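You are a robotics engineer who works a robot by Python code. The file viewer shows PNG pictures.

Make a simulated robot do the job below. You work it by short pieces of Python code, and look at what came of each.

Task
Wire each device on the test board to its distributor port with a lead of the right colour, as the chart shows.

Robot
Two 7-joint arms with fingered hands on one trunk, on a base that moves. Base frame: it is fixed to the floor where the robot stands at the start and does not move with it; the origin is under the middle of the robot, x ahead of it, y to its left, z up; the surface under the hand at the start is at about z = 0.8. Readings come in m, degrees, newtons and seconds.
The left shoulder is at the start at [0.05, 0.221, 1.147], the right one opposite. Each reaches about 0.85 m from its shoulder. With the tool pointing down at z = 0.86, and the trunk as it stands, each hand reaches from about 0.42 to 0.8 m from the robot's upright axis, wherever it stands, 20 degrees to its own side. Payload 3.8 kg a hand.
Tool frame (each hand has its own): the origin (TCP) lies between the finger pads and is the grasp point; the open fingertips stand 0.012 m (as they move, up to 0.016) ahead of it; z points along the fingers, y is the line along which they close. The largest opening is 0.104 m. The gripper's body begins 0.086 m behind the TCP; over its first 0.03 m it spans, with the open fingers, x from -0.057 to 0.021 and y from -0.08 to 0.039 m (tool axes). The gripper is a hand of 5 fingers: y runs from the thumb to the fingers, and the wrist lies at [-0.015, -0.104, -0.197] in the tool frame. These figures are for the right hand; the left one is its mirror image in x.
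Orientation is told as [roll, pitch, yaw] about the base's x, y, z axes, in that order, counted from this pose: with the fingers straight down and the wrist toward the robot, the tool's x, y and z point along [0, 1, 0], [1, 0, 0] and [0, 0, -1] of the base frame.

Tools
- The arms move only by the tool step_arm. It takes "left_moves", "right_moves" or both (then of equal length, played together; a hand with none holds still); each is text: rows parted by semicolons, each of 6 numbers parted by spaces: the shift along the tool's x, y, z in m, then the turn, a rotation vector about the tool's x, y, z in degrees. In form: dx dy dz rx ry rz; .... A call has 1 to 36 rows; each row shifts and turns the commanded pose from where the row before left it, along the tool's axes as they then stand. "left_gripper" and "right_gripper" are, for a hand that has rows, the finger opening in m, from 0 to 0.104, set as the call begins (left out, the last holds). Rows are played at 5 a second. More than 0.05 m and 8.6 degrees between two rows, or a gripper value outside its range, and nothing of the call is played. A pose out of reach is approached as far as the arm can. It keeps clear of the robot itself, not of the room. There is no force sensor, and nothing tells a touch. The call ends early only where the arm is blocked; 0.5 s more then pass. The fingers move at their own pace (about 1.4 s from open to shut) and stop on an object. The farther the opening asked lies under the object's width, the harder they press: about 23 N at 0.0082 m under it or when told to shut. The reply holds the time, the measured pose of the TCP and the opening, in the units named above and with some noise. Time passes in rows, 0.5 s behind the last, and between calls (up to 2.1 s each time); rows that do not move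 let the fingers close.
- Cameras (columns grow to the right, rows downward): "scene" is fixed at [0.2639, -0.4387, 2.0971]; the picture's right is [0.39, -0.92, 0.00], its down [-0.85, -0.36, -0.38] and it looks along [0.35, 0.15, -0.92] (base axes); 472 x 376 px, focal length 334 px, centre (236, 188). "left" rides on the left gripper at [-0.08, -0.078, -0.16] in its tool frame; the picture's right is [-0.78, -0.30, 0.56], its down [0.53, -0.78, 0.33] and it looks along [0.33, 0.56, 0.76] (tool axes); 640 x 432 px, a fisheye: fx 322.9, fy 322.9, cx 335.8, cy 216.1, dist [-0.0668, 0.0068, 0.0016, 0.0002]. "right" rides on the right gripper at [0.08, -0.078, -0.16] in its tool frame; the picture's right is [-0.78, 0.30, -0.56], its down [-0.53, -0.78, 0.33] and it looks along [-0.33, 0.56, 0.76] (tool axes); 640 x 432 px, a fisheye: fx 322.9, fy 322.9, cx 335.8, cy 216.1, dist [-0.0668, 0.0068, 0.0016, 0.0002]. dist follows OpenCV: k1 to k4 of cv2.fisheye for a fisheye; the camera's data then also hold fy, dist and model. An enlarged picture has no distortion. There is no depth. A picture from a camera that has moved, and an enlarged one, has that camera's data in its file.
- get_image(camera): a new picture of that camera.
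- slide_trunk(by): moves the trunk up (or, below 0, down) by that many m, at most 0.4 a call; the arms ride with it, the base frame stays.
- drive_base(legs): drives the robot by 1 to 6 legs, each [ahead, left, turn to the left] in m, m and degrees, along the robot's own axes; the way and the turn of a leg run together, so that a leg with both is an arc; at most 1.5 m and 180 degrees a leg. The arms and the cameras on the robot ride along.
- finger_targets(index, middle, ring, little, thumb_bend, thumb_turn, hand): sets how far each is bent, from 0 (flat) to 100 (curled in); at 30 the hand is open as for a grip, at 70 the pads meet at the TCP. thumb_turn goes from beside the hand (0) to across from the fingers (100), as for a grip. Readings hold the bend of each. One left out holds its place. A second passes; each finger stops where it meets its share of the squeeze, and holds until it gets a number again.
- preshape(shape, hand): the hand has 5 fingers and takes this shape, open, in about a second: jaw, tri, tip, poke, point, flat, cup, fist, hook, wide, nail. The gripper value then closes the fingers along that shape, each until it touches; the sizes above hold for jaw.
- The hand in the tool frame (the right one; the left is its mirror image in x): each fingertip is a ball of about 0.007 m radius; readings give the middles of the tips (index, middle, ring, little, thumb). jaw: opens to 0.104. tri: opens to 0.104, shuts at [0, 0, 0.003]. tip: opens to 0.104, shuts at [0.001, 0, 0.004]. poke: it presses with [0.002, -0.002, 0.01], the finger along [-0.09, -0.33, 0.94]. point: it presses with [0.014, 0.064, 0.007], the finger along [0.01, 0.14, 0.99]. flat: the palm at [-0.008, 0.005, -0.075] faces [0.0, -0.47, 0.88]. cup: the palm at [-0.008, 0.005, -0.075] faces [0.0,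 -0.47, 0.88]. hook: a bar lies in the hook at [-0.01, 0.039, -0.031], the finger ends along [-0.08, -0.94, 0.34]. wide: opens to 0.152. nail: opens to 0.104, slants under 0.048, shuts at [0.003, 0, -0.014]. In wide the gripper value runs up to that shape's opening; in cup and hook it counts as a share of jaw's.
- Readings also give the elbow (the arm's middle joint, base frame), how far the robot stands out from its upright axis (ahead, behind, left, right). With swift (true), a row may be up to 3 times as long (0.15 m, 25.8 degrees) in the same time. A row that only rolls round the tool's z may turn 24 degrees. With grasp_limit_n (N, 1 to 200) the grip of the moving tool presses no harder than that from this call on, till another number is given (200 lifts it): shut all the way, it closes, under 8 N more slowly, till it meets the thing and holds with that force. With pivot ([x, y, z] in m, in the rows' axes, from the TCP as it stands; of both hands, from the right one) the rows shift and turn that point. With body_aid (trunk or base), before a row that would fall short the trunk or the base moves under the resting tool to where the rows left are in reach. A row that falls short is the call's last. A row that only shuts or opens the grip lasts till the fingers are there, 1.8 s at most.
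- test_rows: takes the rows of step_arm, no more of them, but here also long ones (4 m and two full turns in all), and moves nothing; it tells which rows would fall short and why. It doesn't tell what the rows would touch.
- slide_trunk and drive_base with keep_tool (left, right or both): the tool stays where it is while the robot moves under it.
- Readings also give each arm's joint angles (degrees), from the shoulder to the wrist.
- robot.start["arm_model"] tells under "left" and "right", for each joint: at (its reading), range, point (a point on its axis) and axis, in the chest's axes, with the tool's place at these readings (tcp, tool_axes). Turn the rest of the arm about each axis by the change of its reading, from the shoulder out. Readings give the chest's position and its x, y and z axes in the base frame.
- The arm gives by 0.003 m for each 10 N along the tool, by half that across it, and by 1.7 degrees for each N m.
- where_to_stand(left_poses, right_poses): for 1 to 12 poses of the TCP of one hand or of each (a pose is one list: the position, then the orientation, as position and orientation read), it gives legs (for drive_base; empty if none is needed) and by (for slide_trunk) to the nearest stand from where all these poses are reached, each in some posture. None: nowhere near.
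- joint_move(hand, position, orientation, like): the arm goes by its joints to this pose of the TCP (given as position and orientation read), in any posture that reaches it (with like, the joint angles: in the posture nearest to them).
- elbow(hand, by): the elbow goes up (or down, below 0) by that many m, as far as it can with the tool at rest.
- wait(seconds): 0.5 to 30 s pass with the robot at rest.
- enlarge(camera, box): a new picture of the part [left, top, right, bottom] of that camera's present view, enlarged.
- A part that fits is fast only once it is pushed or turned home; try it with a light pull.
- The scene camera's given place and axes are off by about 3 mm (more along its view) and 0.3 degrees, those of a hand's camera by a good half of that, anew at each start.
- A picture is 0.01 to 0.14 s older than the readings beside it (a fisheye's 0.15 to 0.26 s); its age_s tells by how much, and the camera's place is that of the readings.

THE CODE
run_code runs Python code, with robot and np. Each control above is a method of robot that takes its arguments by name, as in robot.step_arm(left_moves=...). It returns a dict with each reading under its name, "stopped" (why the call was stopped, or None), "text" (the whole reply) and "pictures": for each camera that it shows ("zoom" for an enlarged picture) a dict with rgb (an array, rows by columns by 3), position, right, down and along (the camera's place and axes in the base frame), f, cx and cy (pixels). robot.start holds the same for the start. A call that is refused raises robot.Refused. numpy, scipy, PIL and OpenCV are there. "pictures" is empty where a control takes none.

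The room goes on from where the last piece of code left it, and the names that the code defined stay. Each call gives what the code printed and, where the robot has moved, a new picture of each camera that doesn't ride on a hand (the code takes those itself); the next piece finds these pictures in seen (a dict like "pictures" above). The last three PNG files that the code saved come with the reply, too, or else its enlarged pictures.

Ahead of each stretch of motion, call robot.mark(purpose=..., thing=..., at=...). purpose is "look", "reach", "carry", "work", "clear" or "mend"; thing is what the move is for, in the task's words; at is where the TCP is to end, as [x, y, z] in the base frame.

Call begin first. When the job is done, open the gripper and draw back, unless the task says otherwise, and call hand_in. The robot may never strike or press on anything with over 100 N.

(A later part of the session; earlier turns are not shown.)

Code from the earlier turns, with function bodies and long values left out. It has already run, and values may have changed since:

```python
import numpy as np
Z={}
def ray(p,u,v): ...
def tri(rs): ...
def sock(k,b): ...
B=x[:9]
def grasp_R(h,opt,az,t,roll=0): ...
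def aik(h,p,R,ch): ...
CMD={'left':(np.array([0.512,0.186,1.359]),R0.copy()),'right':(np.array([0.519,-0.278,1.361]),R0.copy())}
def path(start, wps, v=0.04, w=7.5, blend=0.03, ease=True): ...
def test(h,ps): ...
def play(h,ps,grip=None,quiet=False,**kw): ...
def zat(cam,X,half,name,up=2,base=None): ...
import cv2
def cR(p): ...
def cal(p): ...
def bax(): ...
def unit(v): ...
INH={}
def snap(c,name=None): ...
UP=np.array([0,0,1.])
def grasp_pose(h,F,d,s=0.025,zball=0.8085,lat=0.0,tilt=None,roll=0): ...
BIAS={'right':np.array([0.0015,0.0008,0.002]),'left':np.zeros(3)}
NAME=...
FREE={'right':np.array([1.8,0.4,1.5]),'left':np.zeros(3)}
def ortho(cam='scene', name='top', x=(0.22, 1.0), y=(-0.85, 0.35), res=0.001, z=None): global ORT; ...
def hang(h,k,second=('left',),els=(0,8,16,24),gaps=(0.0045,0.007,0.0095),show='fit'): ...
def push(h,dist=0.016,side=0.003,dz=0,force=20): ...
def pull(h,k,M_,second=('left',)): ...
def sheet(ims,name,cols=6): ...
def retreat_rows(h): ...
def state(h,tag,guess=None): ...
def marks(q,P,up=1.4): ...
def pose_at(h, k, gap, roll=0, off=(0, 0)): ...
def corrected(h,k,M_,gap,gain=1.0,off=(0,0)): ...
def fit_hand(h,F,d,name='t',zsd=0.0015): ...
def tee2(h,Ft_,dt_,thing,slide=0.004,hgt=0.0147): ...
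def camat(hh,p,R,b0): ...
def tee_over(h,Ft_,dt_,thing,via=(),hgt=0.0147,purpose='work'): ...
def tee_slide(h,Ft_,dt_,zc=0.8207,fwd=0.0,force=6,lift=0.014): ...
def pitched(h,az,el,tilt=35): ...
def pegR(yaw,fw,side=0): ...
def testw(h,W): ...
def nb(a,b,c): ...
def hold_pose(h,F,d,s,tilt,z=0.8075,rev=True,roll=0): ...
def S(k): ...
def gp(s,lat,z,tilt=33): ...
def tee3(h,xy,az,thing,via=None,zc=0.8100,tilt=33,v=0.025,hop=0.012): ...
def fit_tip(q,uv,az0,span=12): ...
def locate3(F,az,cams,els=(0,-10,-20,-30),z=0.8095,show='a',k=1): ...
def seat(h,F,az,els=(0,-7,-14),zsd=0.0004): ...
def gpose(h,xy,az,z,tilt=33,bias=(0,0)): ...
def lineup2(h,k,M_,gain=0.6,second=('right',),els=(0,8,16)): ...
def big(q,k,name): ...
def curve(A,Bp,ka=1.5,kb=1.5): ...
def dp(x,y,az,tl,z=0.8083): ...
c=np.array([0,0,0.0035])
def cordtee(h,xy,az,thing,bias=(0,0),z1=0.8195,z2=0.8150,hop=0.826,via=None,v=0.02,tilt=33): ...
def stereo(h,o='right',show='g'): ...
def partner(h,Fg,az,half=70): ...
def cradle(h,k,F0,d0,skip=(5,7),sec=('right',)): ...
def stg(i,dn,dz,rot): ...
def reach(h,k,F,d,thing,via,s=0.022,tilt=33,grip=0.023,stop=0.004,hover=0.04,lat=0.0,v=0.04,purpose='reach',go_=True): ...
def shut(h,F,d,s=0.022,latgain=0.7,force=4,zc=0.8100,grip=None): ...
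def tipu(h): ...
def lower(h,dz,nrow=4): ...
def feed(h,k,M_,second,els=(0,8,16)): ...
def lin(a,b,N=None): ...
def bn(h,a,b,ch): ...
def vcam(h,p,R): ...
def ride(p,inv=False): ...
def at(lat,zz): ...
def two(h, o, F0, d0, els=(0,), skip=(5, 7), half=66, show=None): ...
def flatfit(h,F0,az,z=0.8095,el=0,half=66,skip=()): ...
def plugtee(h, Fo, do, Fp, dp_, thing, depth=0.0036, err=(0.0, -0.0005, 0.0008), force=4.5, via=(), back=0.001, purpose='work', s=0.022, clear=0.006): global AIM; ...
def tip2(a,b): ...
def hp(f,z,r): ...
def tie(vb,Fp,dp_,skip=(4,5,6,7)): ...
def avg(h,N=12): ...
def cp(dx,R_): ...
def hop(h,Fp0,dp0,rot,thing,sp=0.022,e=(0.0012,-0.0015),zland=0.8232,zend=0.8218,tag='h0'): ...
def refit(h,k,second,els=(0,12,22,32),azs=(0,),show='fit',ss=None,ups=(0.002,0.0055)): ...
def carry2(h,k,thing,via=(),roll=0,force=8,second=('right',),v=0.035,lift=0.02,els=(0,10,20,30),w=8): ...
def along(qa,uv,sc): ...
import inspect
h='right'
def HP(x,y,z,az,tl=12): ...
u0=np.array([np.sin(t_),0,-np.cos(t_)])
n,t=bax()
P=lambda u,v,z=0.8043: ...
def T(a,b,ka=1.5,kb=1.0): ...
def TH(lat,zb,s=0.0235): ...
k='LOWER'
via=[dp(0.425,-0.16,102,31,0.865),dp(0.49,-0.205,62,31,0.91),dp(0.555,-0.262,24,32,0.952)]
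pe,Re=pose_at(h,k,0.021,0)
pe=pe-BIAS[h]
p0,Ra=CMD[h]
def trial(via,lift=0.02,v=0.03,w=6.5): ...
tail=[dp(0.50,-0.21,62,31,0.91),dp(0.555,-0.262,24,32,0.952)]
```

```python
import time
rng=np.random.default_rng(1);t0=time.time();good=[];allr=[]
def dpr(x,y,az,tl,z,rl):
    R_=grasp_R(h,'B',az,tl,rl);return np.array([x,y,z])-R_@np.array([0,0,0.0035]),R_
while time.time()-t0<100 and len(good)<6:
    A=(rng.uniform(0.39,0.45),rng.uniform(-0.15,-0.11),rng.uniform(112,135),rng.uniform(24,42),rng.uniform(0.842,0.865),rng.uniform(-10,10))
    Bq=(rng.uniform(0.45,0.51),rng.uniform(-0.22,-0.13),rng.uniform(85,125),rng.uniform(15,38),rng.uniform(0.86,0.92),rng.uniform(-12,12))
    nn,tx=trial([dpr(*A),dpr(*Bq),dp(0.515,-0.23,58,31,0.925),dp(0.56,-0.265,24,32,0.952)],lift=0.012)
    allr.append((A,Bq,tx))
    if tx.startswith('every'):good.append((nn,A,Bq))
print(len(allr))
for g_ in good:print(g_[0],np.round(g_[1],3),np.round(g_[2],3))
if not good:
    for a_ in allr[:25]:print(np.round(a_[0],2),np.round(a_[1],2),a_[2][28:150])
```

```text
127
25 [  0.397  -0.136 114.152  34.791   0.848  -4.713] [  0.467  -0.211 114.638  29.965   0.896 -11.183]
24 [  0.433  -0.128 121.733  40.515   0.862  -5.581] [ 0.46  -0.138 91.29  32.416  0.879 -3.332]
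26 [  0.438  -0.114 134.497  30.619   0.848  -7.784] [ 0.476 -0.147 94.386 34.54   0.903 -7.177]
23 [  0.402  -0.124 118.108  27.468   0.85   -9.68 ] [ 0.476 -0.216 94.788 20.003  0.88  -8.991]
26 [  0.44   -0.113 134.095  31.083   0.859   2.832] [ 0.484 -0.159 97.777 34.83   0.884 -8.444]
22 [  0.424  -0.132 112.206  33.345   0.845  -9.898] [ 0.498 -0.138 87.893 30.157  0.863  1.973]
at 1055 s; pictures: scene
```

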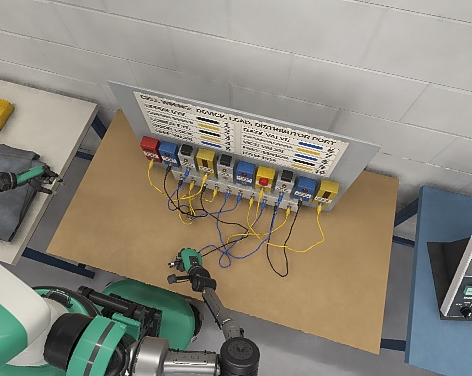

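```python
def mk(A,Bq): return [dpr(*A),dpr(*Bq),dp(0.515,-0.23,58,31,0.925),dp(0.56,-0.265,24,32,0.952)]
sd=np.array([0.005,0.005,2,1.5,0.003,1.5])
for A,Bq in [((0.415,-0.128,116,33,0.848,-9),(0.48,-0.17,92,30,0.88,-7)),((0.42,-0.125,118,33,0.848,-12),(0.48,-0.16,92,30,0.88,-10)),((0.41,-0.135,114,33,0.848,-14),(0.475,-0.18,92,30,0.885,-12))]:
    res_=[trial(mk(A,Bq),lift=0.012)[1].startswith('every')]+[trial(mk(tuple(np.array(A)+sd*rng.normal(size=6)),tuple(np.array(Bq)+sd*rng.normal(size=6))),lift=0.012)[1].startswith('every') for _ in range(10)]
    print(A,res_[0],sum(res_))
```

```text
(0.415, -0.128, 116, 33, 0.848, -9) True 11
(0.42, -0.125, 118, 33, 0.848, -12) True 11
(0.41, -0.135, 114, 33, 0.848, -14) True 10
at 1055 s; pictures: scene
```

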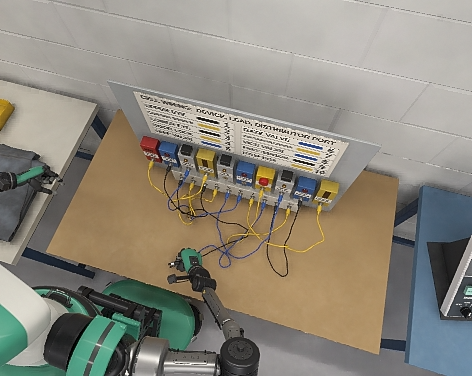

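```python
via=mk((0.418,-0.126,117,33,0.850,-11),(0.48,-0.165,92,30,0.88,-8))
M_=carry2(h,k,'black lead of port 3',via,roll=0,force=7,lift=0.016,second=('left',),v=0.03,w=6.5)
```

```text
24 every row is in reach
right t 1060.3 pos [ 0.6761 -0.281   0.9645] err mm [ 1.7 -2.7  0.3] rot [ 0.3 -0.1 -0.1] open 0.0 q [91.0, 48.5, -103.2, 87.7, 43.9, -88.0, 153.3] 
tips [0.0015 0.0076 0.0055] [ 0.0004 -0.0138  0.0037]
right anchor ['LOWER'] [0.9 1.5 1.5] [-0.05  0.01  0.  ] cost 0.1
ring [-21.   -6.3   4.3] tip [-9.9 -7.7  5.8] az/el [-7.4  8.1] ql 0.55 s 23.2 up 6.0 lat -1.7 | pitch 12.9 yaw -0.5 | F(d,u,y) [23.2  8.3 -1.9] | tool-cmd [ 2.7 -1.2  0.9]
at 1060 s; pictures: scene, fit.png
```

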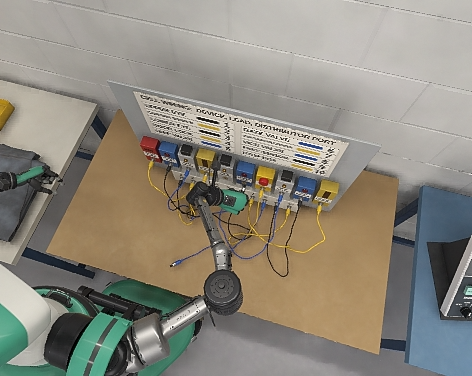

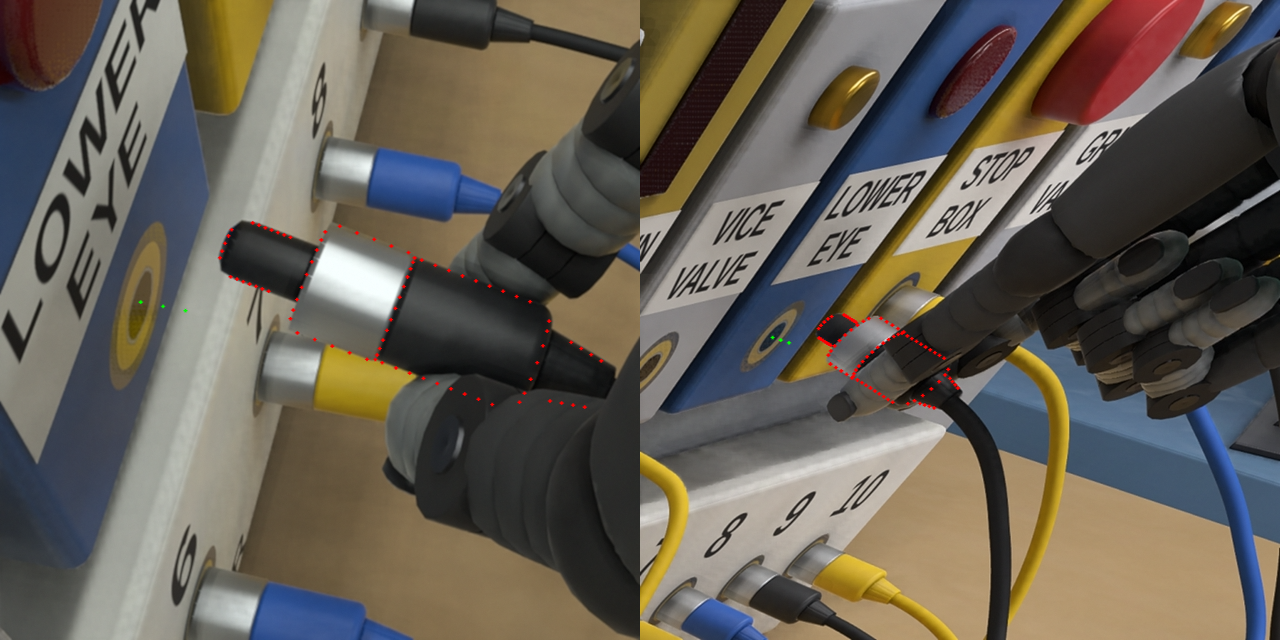

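```python
n,t=bax();p1,R1_=corrected(h,k,M_,0.0140,0.6);print(test(h,[(p1,R1_),(p1+0.028*n,R1_)])['text'][:60])
M_=feed(h,k,M_,('left',),els=(0,8,16))
```

```text
every row is in reach
right fingertips at the last pose, as 
right anchor ['LOWER'] [0.9 0.3 1.9] [-0.11 -0.   -0.01] cost 0.5
ring [-14.9  -0.9  -2.9] tip [-3.7 -1.7 -1.5] az/el [-3.7  6.8] ql 0.51 s 23.0 up 6.0 lat -2.0 | pitch 12.8 yaw 0.1 | F(d,u,y) [23.1  8.2 -2. ] | tool-cmd [ 1.8 -2.8 -0.4]
right anchor [] [1.3 2.2 1.4] [-0.01 -0.02  0.03] cost 0.0
left anchor ['VICE'] [-1.7 -1.8  0.4] [-0.06 -0.02  0.  ] cost 0.0
ring [-8.1  1.1  0.4] az/el [ 0.1 -1. ] ql 0.48 s 20.3 up 6.0 lat -1.4 | pitch 5.0 yaw -3.9 | F(d,u,y) [21.6  4.9 -2.8] | tool-cmd [ 1.7 -1.   0.4]
at 1063 s; pictures: scene, fit.png
```

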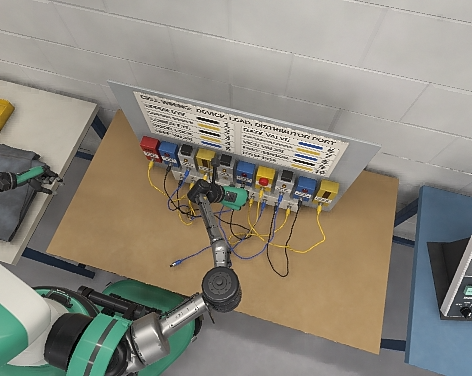

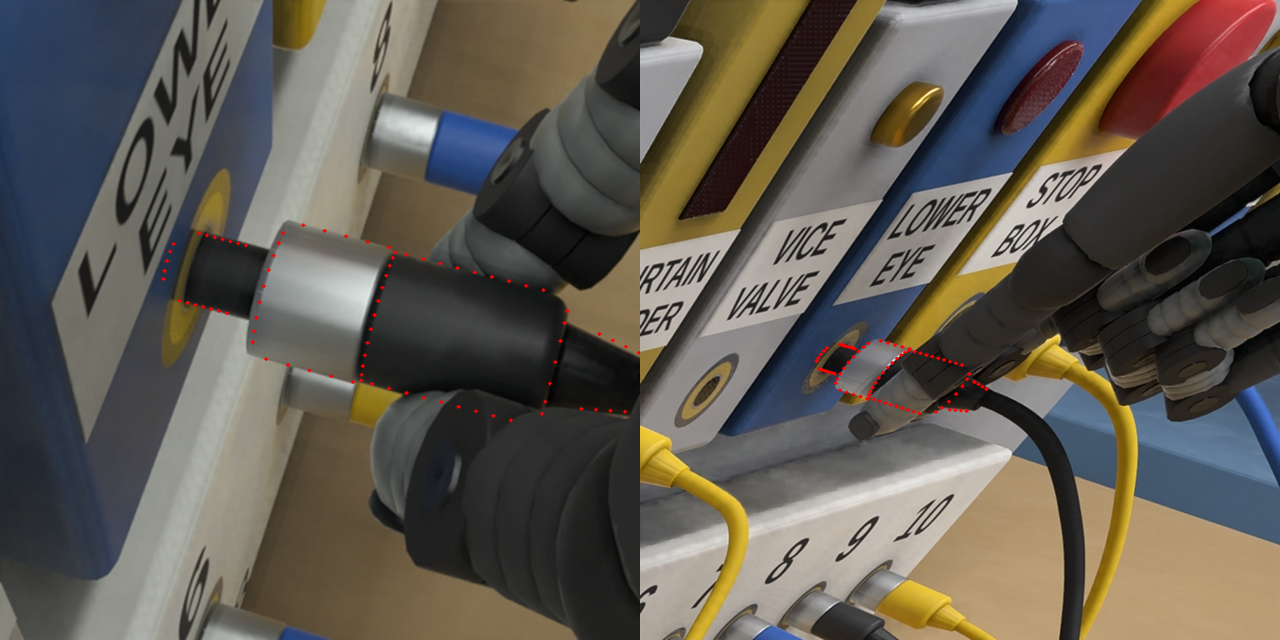

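```python
push(h,0.0050,side=0.001,dz=0.0,force=7);M_=hang(h,k,('left',),els=(0,8),gaps=(.002,.0045,.007))
X=sock(k,B);big(zat('scene',X+np.array([-0.02,-0.05,0.06]),22,'t',0),2,'a')
```

```text
right t 1063.4 pos [ 0.6925 -0.2732  0.9634] err mm [-1.8 -2.6 -1.2] rot [-0.1  0.1 -0.4] open 0.0017 q [92.0, 45.9, -104.6, 83.5, 44.6, -84.6, 148.6] 
right anchor [] [1.3 2.2 1.4] [-0.01 -0.02  0.03] cost 0.0
left anchor ['VICE'] [-1.7 -1.7  0.4] [-0.06 -0.02  0.01] cost 0.0
ring [-5.9  0.5  0.2] az/el [-2.2 -2.6] ql 0.45 s 19.9 up 6.7 lat -1.2 | pitch 3.4 yaw -1.7 | F(d,u,y) [21.4  5.  -1.8] | tool-cmd [-0.9 -1.4  0.2]
at 1063 s; pictures: scene, fit.png, a.png
```

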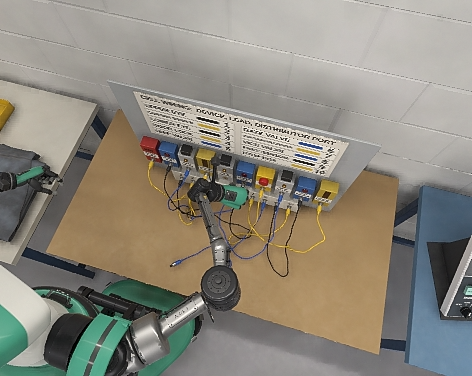

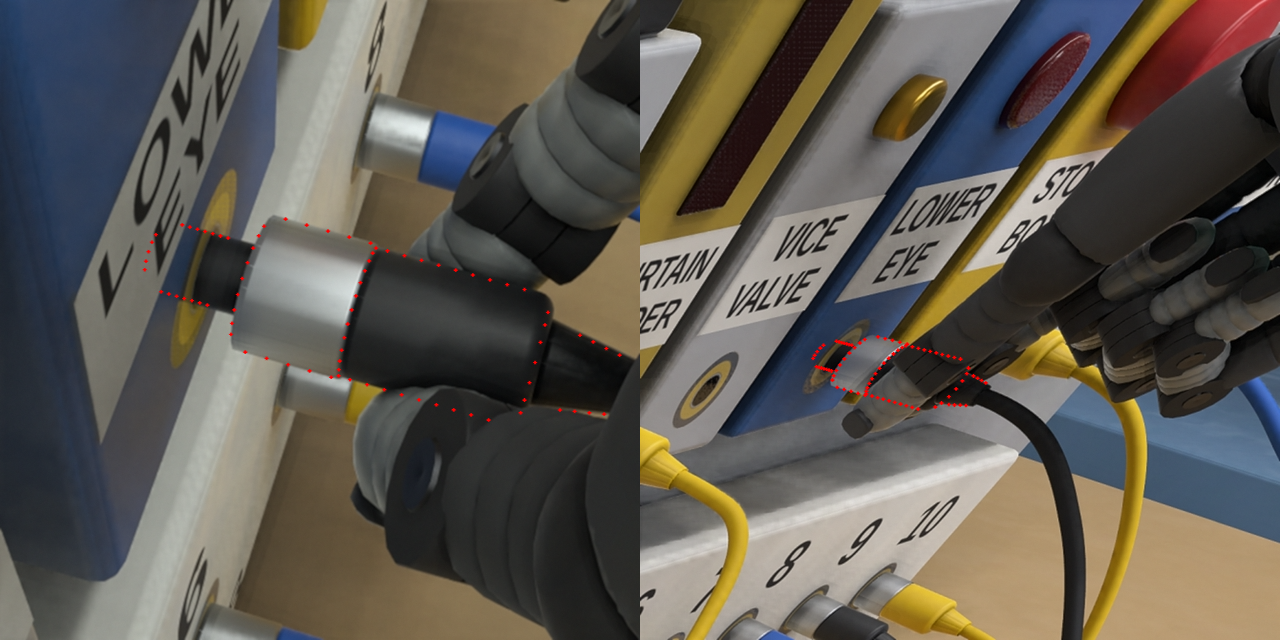

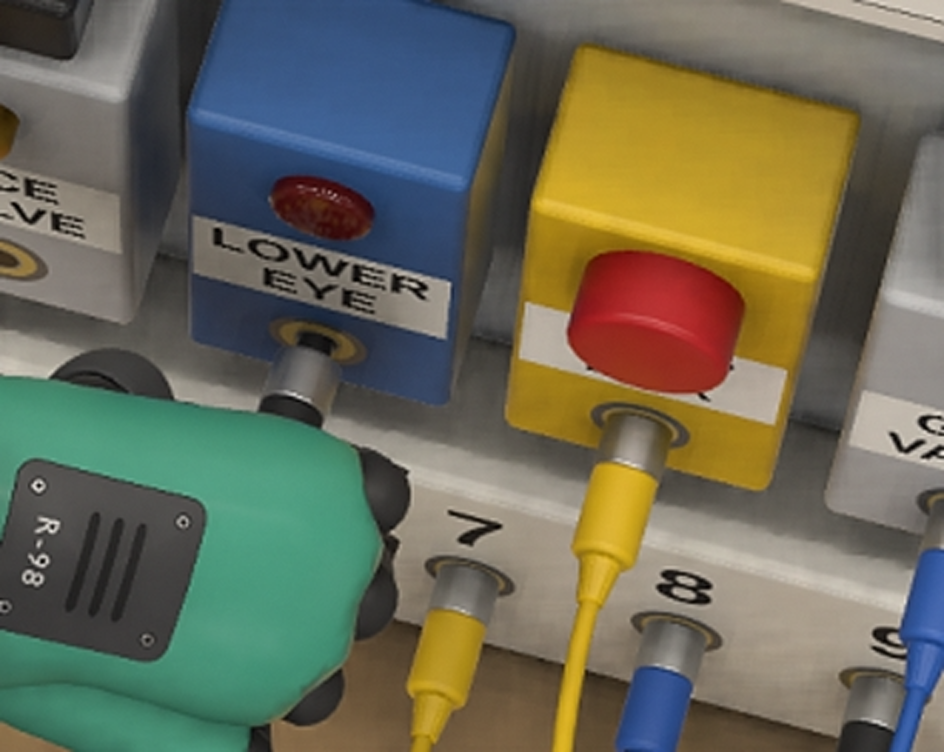

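```python
p1,R1=CMD[h]
robot.mark(purpose='work',thing='plug in LOWER EYE, gripped anew for the push',at=(p1+nb(-7,0,2.8)).tolist())
ps=[p1+nb(-2.5,0,0.3),p1+nb(-5.5,0,2.0),p1+nb(-7,0,2.8)]
r=play(h,[(p,R1) for p in ps+[ps[-1]]*2],grip=0.0185);print(np.array(r[h+'_fingertips'])[[0,4]])
M_=hang(h,k,('left',),els=(0,6,12),gaps=(.0045,.007))
```

```text
right t 1064.9 pos [ 0.6904 -0.2734  0.9671] err mm [ 3.1 -1.9 -0.3] rot [-0.1 -0.1 -0.3] open 0.0207 q [92.3, 46.9, -104.4, 85.2, 44.3, -85.2, 149.0] 
[[ 0.      0.0169  0.0042]
 [-0.0001 -0.0173  0.0023]]
right anchor [] [1.3 2.2 1.4] [-0.01 -0.02  0.03] cost 0.0
left anchor ['VICE'] [-1.8 -1.8  0.5] [-0.09 -0.03 -0.02] cost 0.0
ring [-5.6  0.7  0.1] az/el [-3.1 -1.4] ql 0.49 s 22.7 up 2.6 lat -0.8 | pitch 4.4 yaw -0.6 | F(d,u,y) [24.4  1.5 -1.1] | tool-cmd [ 3.8 -0.2  1. ]
at 1065 s; pictures: scene, fit.png
```

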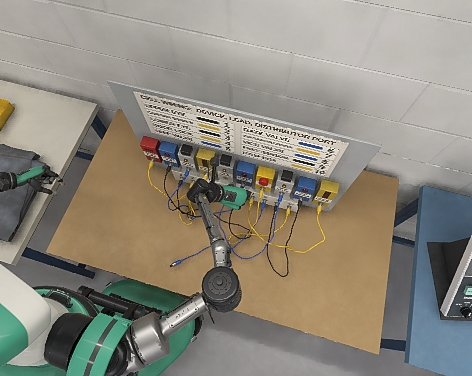

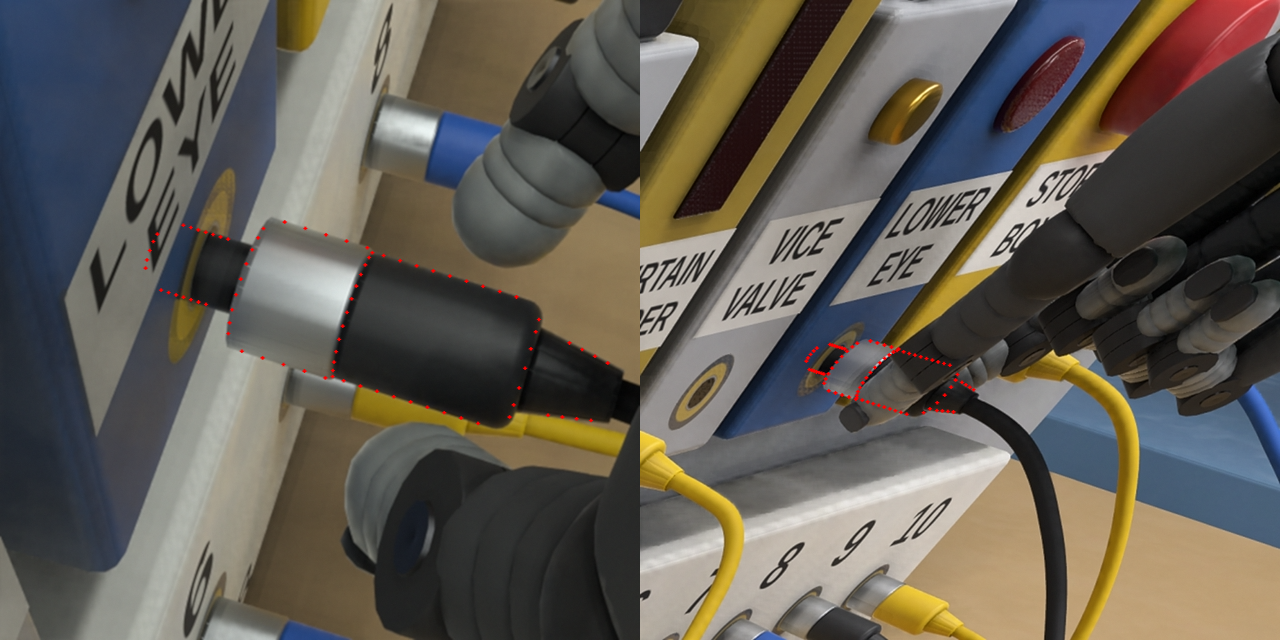

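```python
p1,R1=CMD[h];p2=p1+nb(-1.5,0,-0.5)
robot.mark(purpose='work',thing='plug into LOWER EYE',at=(p2+0.0175*n).tolist())
play(h,[(p2,R1)],quiet=True);play(h,[(p2,R1)]*2,grip=0.0,grasp_limit_n=12,quiet=True)
push(h,0.0175,side=0.003,dz=0,force=20);M_=hang(h,k,('left',),els=(0,),gaps=(0,.002,.0045))
a=zat('right',X-0.008*n,30,'t',0);b=zat('left',X-0.008*n,12,'t2',0);sheet([a['rgb'],b['rgb']],'a',2)
```

```text
right t 1068.3 pos [ 0.6961 -0.2712  0.9679] err mm [-6.7 -4.7  1. ] rot [-0.2  0.2 -0.8] open 0.0097 q [91.6, 44.4, -103.8, 81.3, 44.8, -85.0, 147.8] 
right anchor [] [1.3 2.2 1.4] [-0.01 -0.02  0.03] cost 0.0
left anchor ['VICE'] [-1.8 -1.8  0.3] [-0.03 -0.   -0.01] cost 0.0
ring [ 0.3 -0.8 -0.3] az/el [-0.3 -0.9] ql 0.38 s 21.4 up 0.6 lat 1.9 | pitch 5.3 yaw -4.0 | F(d,u,y) [23.3 -0.3  0.4] | tool-cmd [-4.8 -3.1  2.8]
at 1068 s; pictures: scene, fit.png, a.png
```

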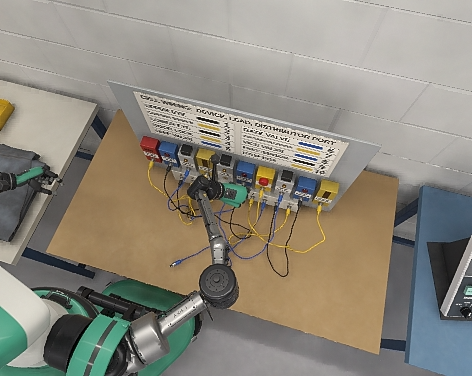

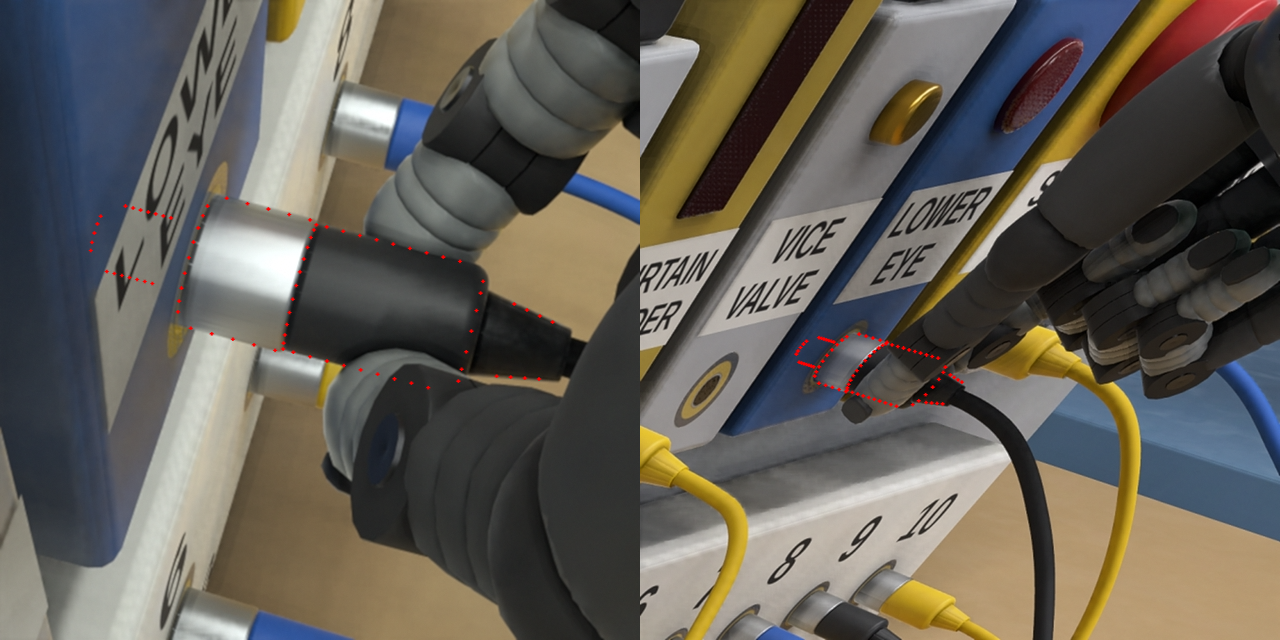

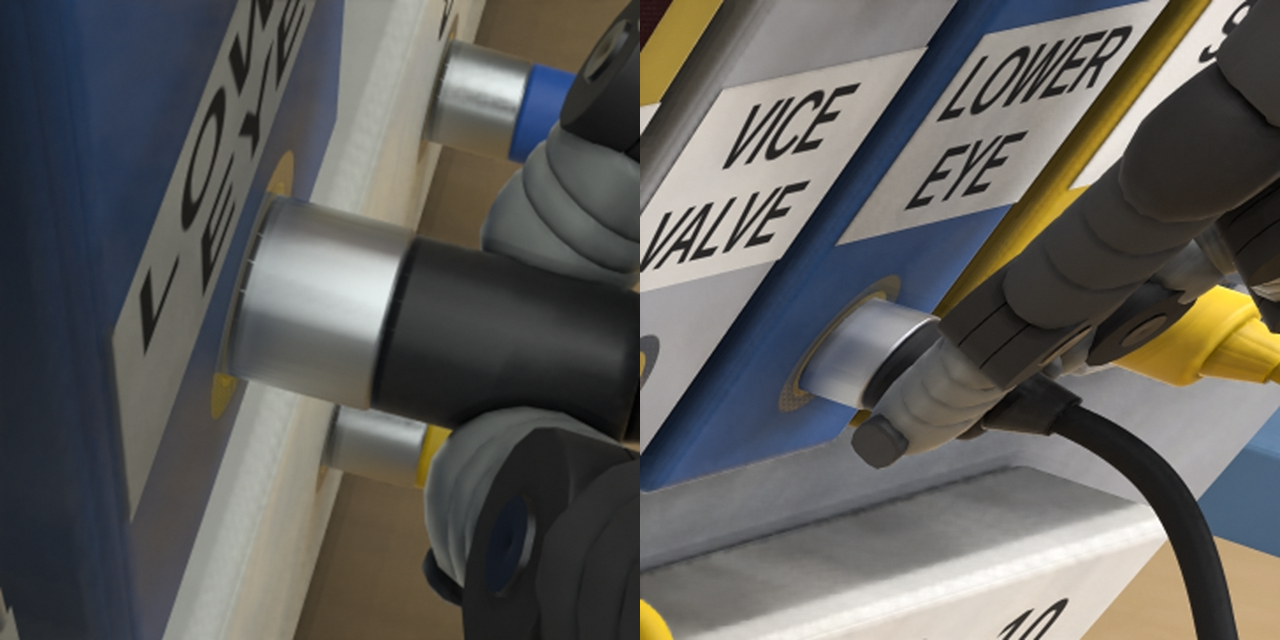

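```python
FREE[h]=np.array([3.2,-0.8,0.8])
M2=pull(h,k,M_,('left',))
ortho('scene','top',x=(0.28,0.75),y=(-0.6,0.0),res=0.0005)
```

```text
right t 1069.4 pos [ 0.6926 -0.271   0.9683] err mm [ 1.9 -0.7  0. ] rot [-0.1 -0.1 -0.1] open 0.0111 q [91.7, 46.3, -103.6, 84.4, 44.0, -85.3, 148.4] 
right anchor [] [1.3 2.2 1.4] [-0.01 -0.02  0.03] cost 0.0
left anchor ['VICE'] [-1.6 -1.6  0.3] [-0.04 -0.02  0.05] cost 0.0
ring [0.1 0.4 0.2] az/el [-1.1 -0.8] ql 0.40 s 23.8 up 2.5 lat 0.9 | pitch 5.0 yaw -2.5 | F(d,u,y) [25.5  1.7 -0.2] | tool-cmd [ 5.  -0.4  0. ]
HOLDS
at 1069 s; pictures: scene, a.png, top.png
```

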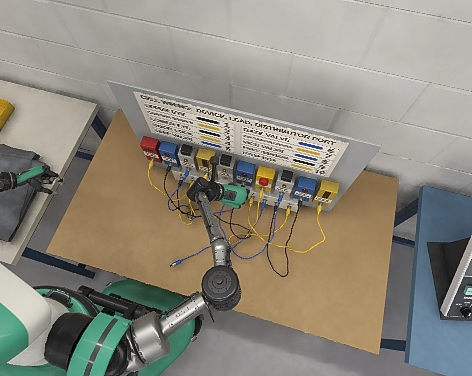

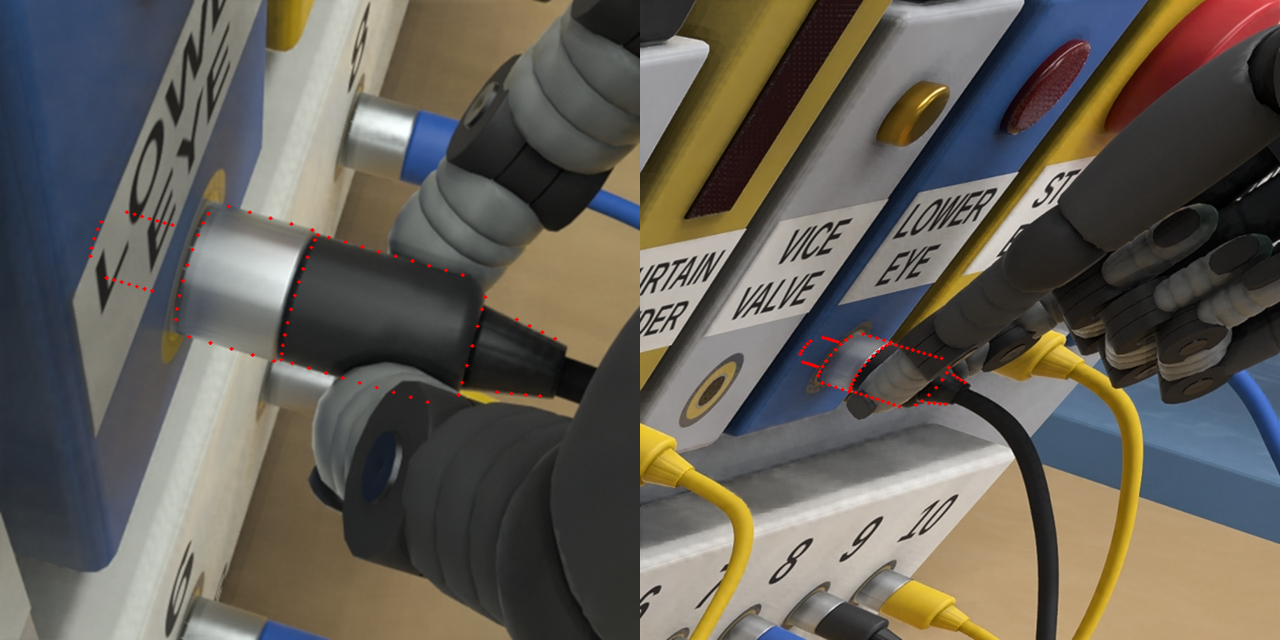

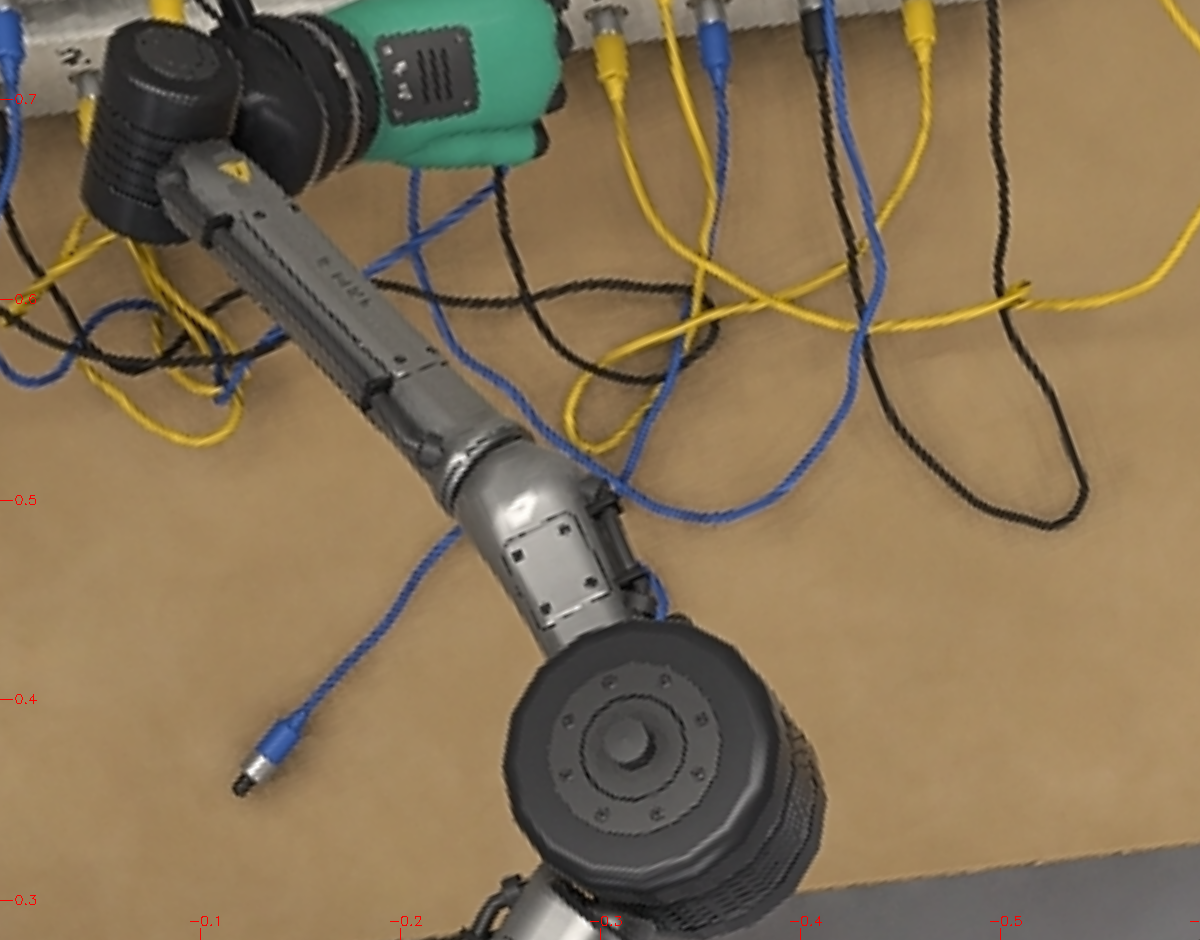

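```python
F,d=locate3(np.array([0.362,-0.127]),143,('scene',),els=(0,))
pg,Rg=grasp_pose(h,F,d,s=0.0225,tilt=31);pre,wp=retreat_rows(h)
cands={'a':[HP(0.56,-0.24,0.985,45,31),HP(0.44,-0.16,0.895,110,31)],'b':[HP(0.56,-0.22,0.985,45,31),HP(0.44,-0.13,0.885,110,31)],'c':[HP(0.56,-0.24,0.985,45,25),HP(0.45,-0.15,0.90,105,22)]}
for nm,via in cands.items():
    ps=path(CMD[h],[wp]+via+[(pg+0.035*UP,Rg),(pg,Rg),dp(0.40,-0.125,110,31),dp(0.44,-0.135,70,31),dp(0.48,-0.175,35,31),dp(0.51,-0.235,10,31),dp(0.555,-0.25,8,31),dp(0.57,-0.235,8,31,0.88),dp(0.62,-0.205,7,33,0.967),dp(0.69,-0.2,7,33,0.967)])
    print(nm,len(ps),test(h,ps)['text'].split('\n')[0][:200])
```

```text
F [ 0.362  -0.1261  0.81  ] [140.2  -0.3] ql 0.89 z at s22 0.8101
a 44 every row is in reach
b 44 every row is in reach
c 44 every row is in reach
at 1069 s; pictures: scene, a.png
```

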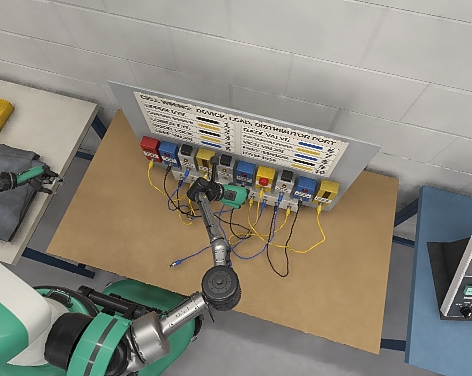

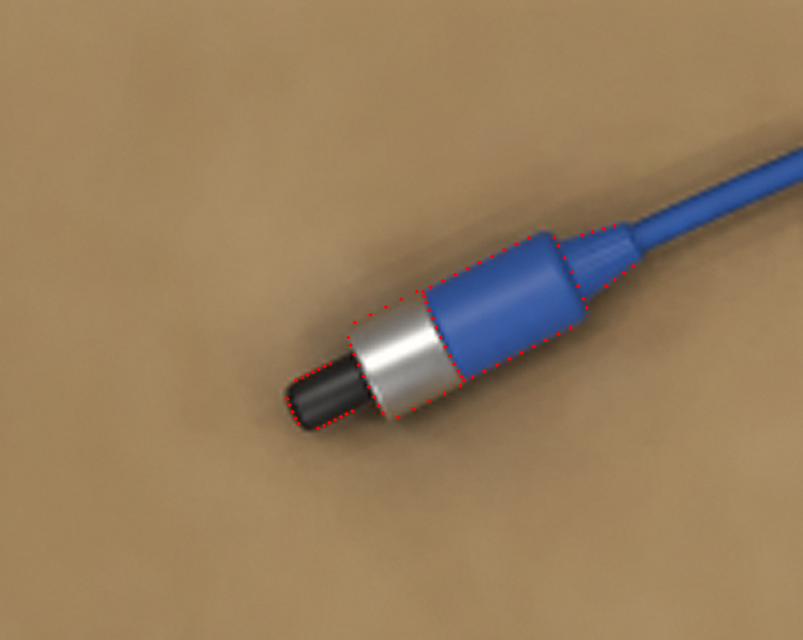

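```python
o=reach(h,'LOWER',F,d,'blue lead of port 8',cands['b'],s=0.0225,tilt=31,grip=0.025,stop=0.011,hover=0.035)
if o:F,d=o
ortho('scene','top',x=(0.3,0.75),y=(-0.5,-0.02),res=0.0004);big(zat('left',[0.55,-0.26,0.82],32,'l1',0),1.5,'b')
```

```text
25 every row is in reach
right t 1075.2 pos [ 0.3813 -0.1427  0.8225] err mm [ 0.7 -1.1 -0. ] rot [ 0.2  0.1 -0.4] open 0.0238 q [74.8, 74.9, -113.4, 108.0, 135.3, -29.0, -46.1] 
open: s 21.0 up -9.0 lat -0.8 | pitch 2.8 yaw 0.4 | F(d,u,y) [ 23.4 -10.9  -0.7] ql 0.80 [ 0.3619 -0.1272  0.8101] [139.5  -1.4] tcp [ 0.3795 -0.1413  0.8227]
at 1075 s; pictures: scene, g.png, top.png, b.png
```

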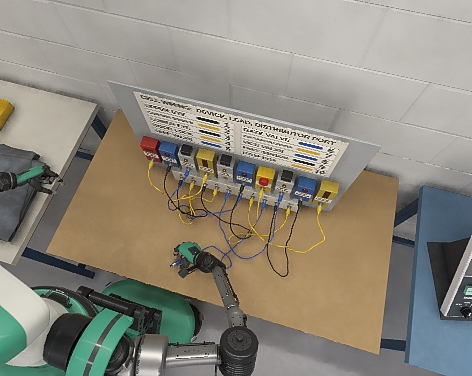

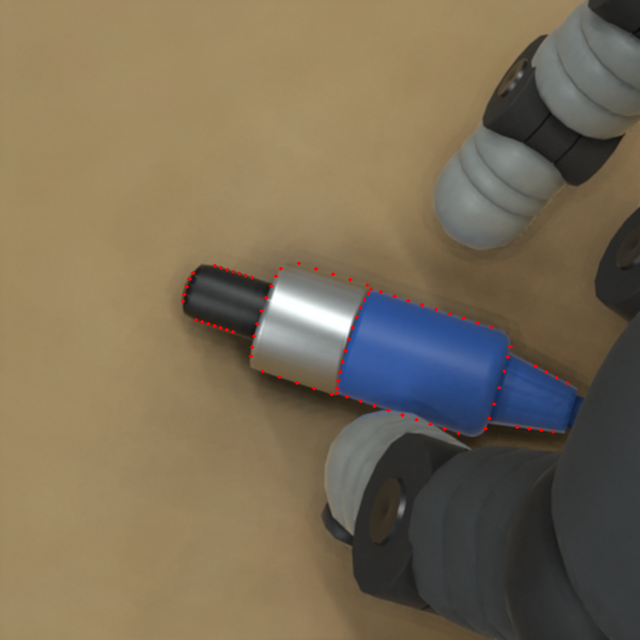

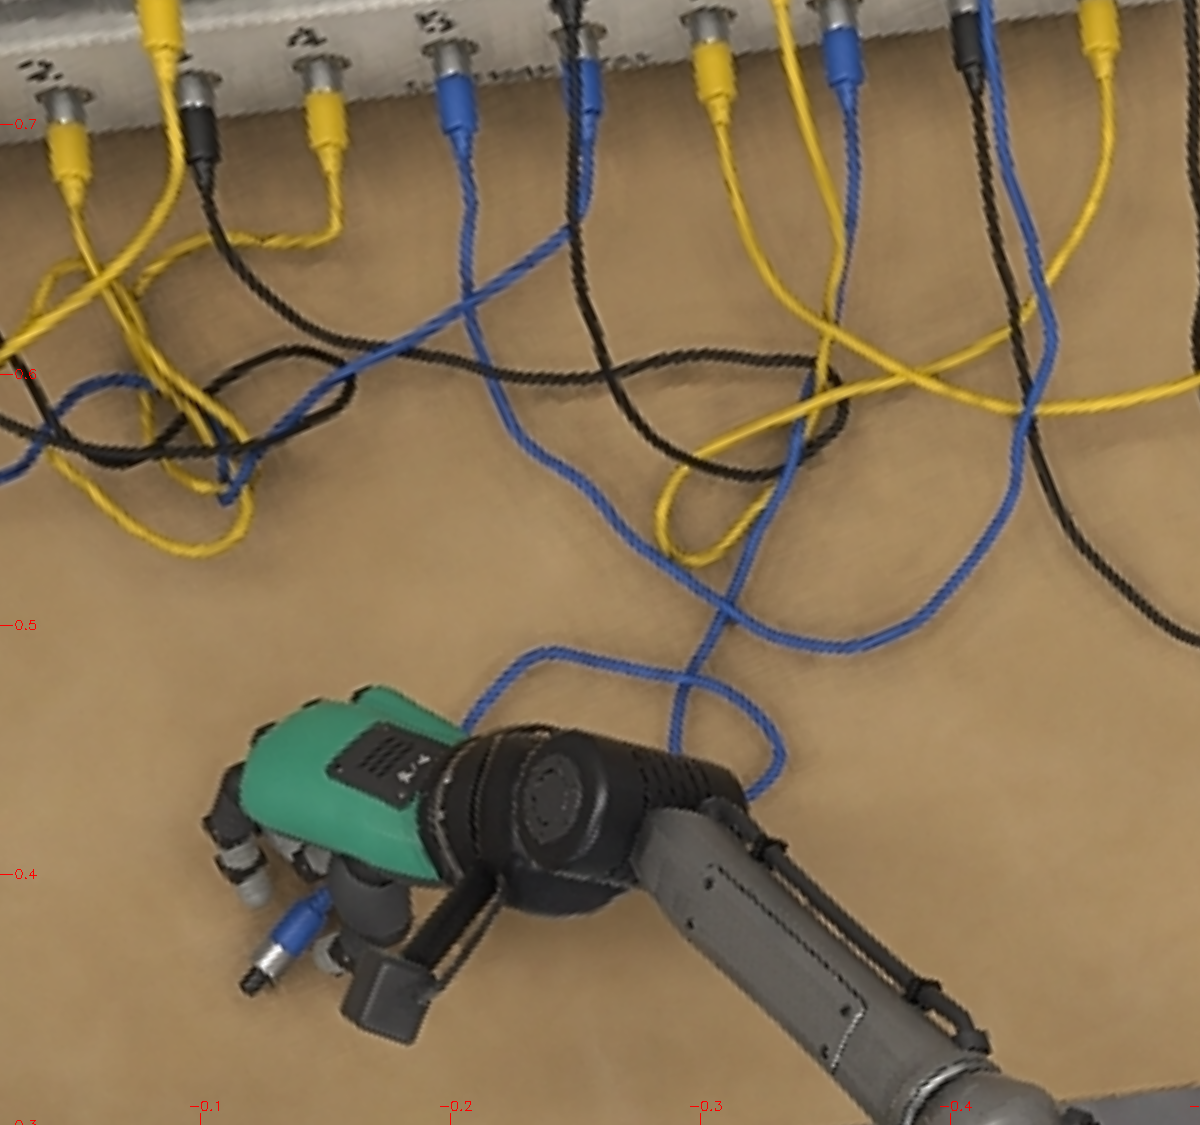

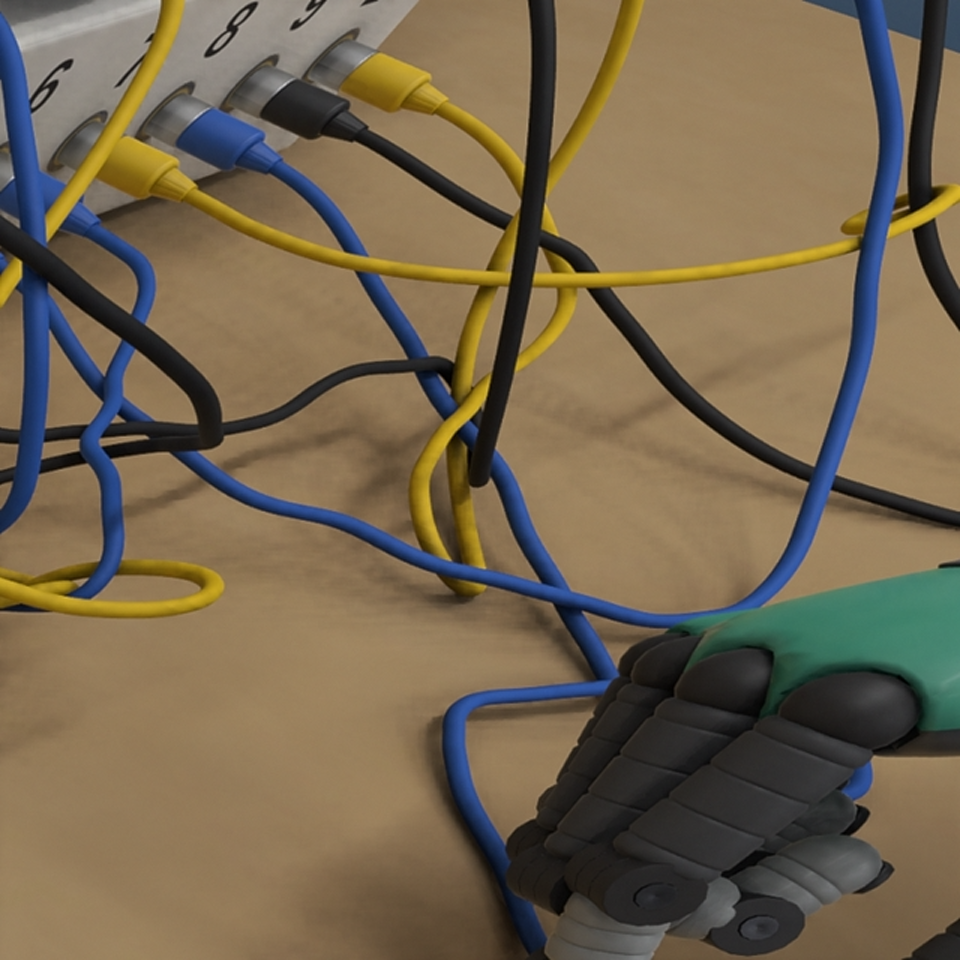

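```python
L1=Z['l1'];S1=zat('scene',[0.55,-0.26,0.82],22,'s1',0);big(S1,2,'a')
qa,qb=cal(L1),cal(S1)
im=cv2.resize(S1['rgb'],None,fx=2,fy=2,interpolation=cv2.INTER_CUBIC)
# b1 in the ortho picture (z=0.806) -> scene rays
ob=[(470,315),(490,375),(520,440),(575,480),(620,525),(670,565),(730,608),(790,640),(850,648)]
OW=np.array([[ORT[0]-v*ORT[2],ORT[1]-u*ORT[2],0.806] for u,v in ob]);o_=np.array(qb['position'])
Lp=[(130,410),(180,452),(230,490),(280,507),(330,520),(390,545),(450,570),(520,585),(580,602),(650,620),(720,615),(770,588)]
D=np.concatenate([np.linspace(Lp[i],Lp[i+1],25) for i in range(len(Lp)-1)])
for X in OW:
    c_=[tri([(o_,unit(X-o_)),ray(qa,a[0]/1.5,a[1]/1.5)]) for a in D];i=int(np.argmin([x[1][0] for x in c_]));print(np.round(D[i]),c_[i][0],'%.4f'%c_[i][1][0])
```

```text
[130. 410.] [ 0.6125 -0.2142  0.8356] 0.0032
[174. 447.] [ 0.5938 -0.2201  0.8302] 0.0001
[255. 498.] [ 0.5694 -0.2311  0.8251] 0.0000
[338. 523.] [ 0.5545 -0.2522  0.8213] 0.0000
[415. 555.] [ 0.5378 -0.2694  0.8169] 0.0001
[500. 581.] [ 0.5224 -0.2889  0.8139] 0.0000
[598. 606.] [ 0.5058 -0.3125  0.8106] 0.0001
[691. 617.] [ 0.4933 -0.3363  0.8099] 0.0000
[720. 615.] [ 0.4924 -0.3597  0.8036] 0.0012
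at 1075 s; pictures: a.png
```

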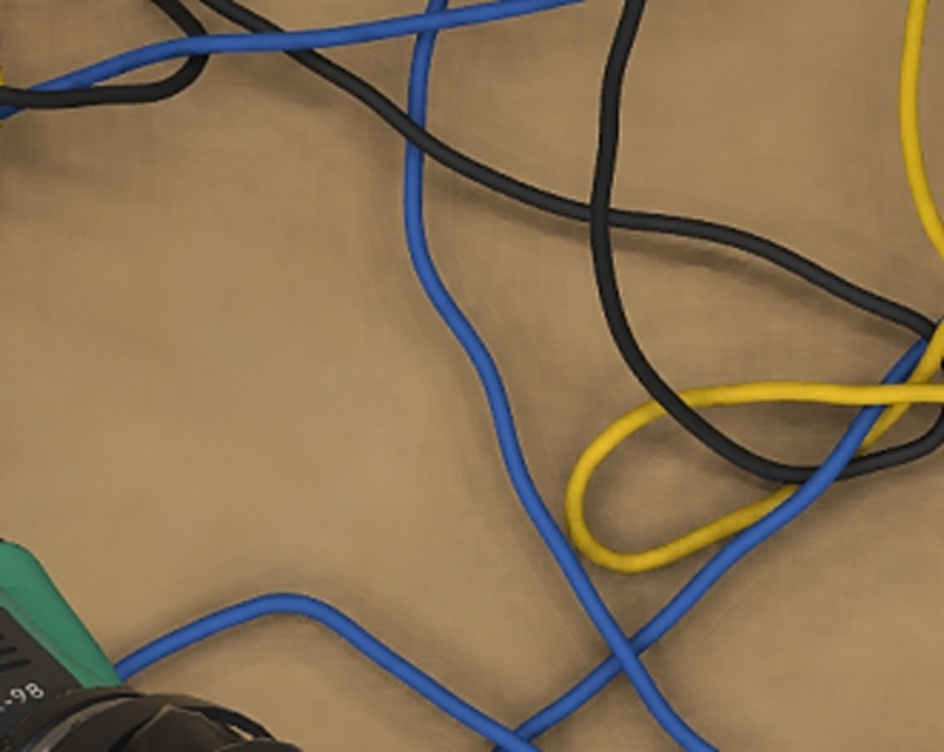

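```python
im=shut(h,F,d,s=0.0225,zc=0.8108,force=3,latgain=0.9)
p0,Ra=CMD[h];zz=(p0+Ra@c)[2]+0.0003;print(p0+Ra@c)
ps=path(CMD[h],[dp(0.395,-0.122,110,31,zz),dp(0.435,-0.125,72,31,zz),dp(0.475,-0.160,38,31,zz),dp(0.495,-0.19,22,31,zz)],v=0.016,w=7.5,blend=0.015);ps+=[ps[-1]]*2
tx=test(h,ps)['text'];print(len(ps),tx[:200])
if tx.startswith('every'):
    robot.mark(purpose='carry',thing='blue lead of port 8, slid toward the board',at=ps[-1][0].tolist())
    play(h,ps,grip=0.0,grasp_limit_n=3.5);im2=state(h,'dragged');sheet([im,im2],'g')
    big(snap('right')[0],1.5,'a');big(zat('left',[0.51,-0.26,0.82],36,'l1',0),1.5,'b')
```

```text
closed s 23.0 up 1.7 lat -1.4 | pitch 3.1 yaw 0.2 | F(d,u,y) [24.9  0.1 -1.3] ql 0.57 z 0.8107 cmd 0.8108 [0.0006 0.0109 0.0036] [ 0.0008 -0.0134  0.0038]
[ 0.3807 -0.1414  0.8078]
19 every row is in reach
right fingertips at the last pose, as now bent (base frame): [[0.502, -0.201, 0.808], [0.463, -0.202, 0.848], [0.445, -0.204, 0.847], [0.433, -0.208, 0.846], [0.492, -0.178, 0.80
right t 1082.5 pos [ 0.4942 -0.1923  0.8124] err mm [ 0.9 -1.6  1.3] rot [ 0.3  0.1 -0.4] open 0.0075 q [-10.4, 18.5, -16.1, 117.6, -27.9, -76.2, 109.1] 
dragged s 23.5 up 1.8 lat -2.2 | pitch 2.4 yaw -1.0 | F(d,u,y) [25.3 -0.1 -2.6] ql 0.54 z 0.8124 cmd 0.8111 [0.0006 0.0109 0.0036] [ 0.0018 -0.0141  0.0029]
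at 1083 s; pictures: scene, g.png, a.png, b.png
```

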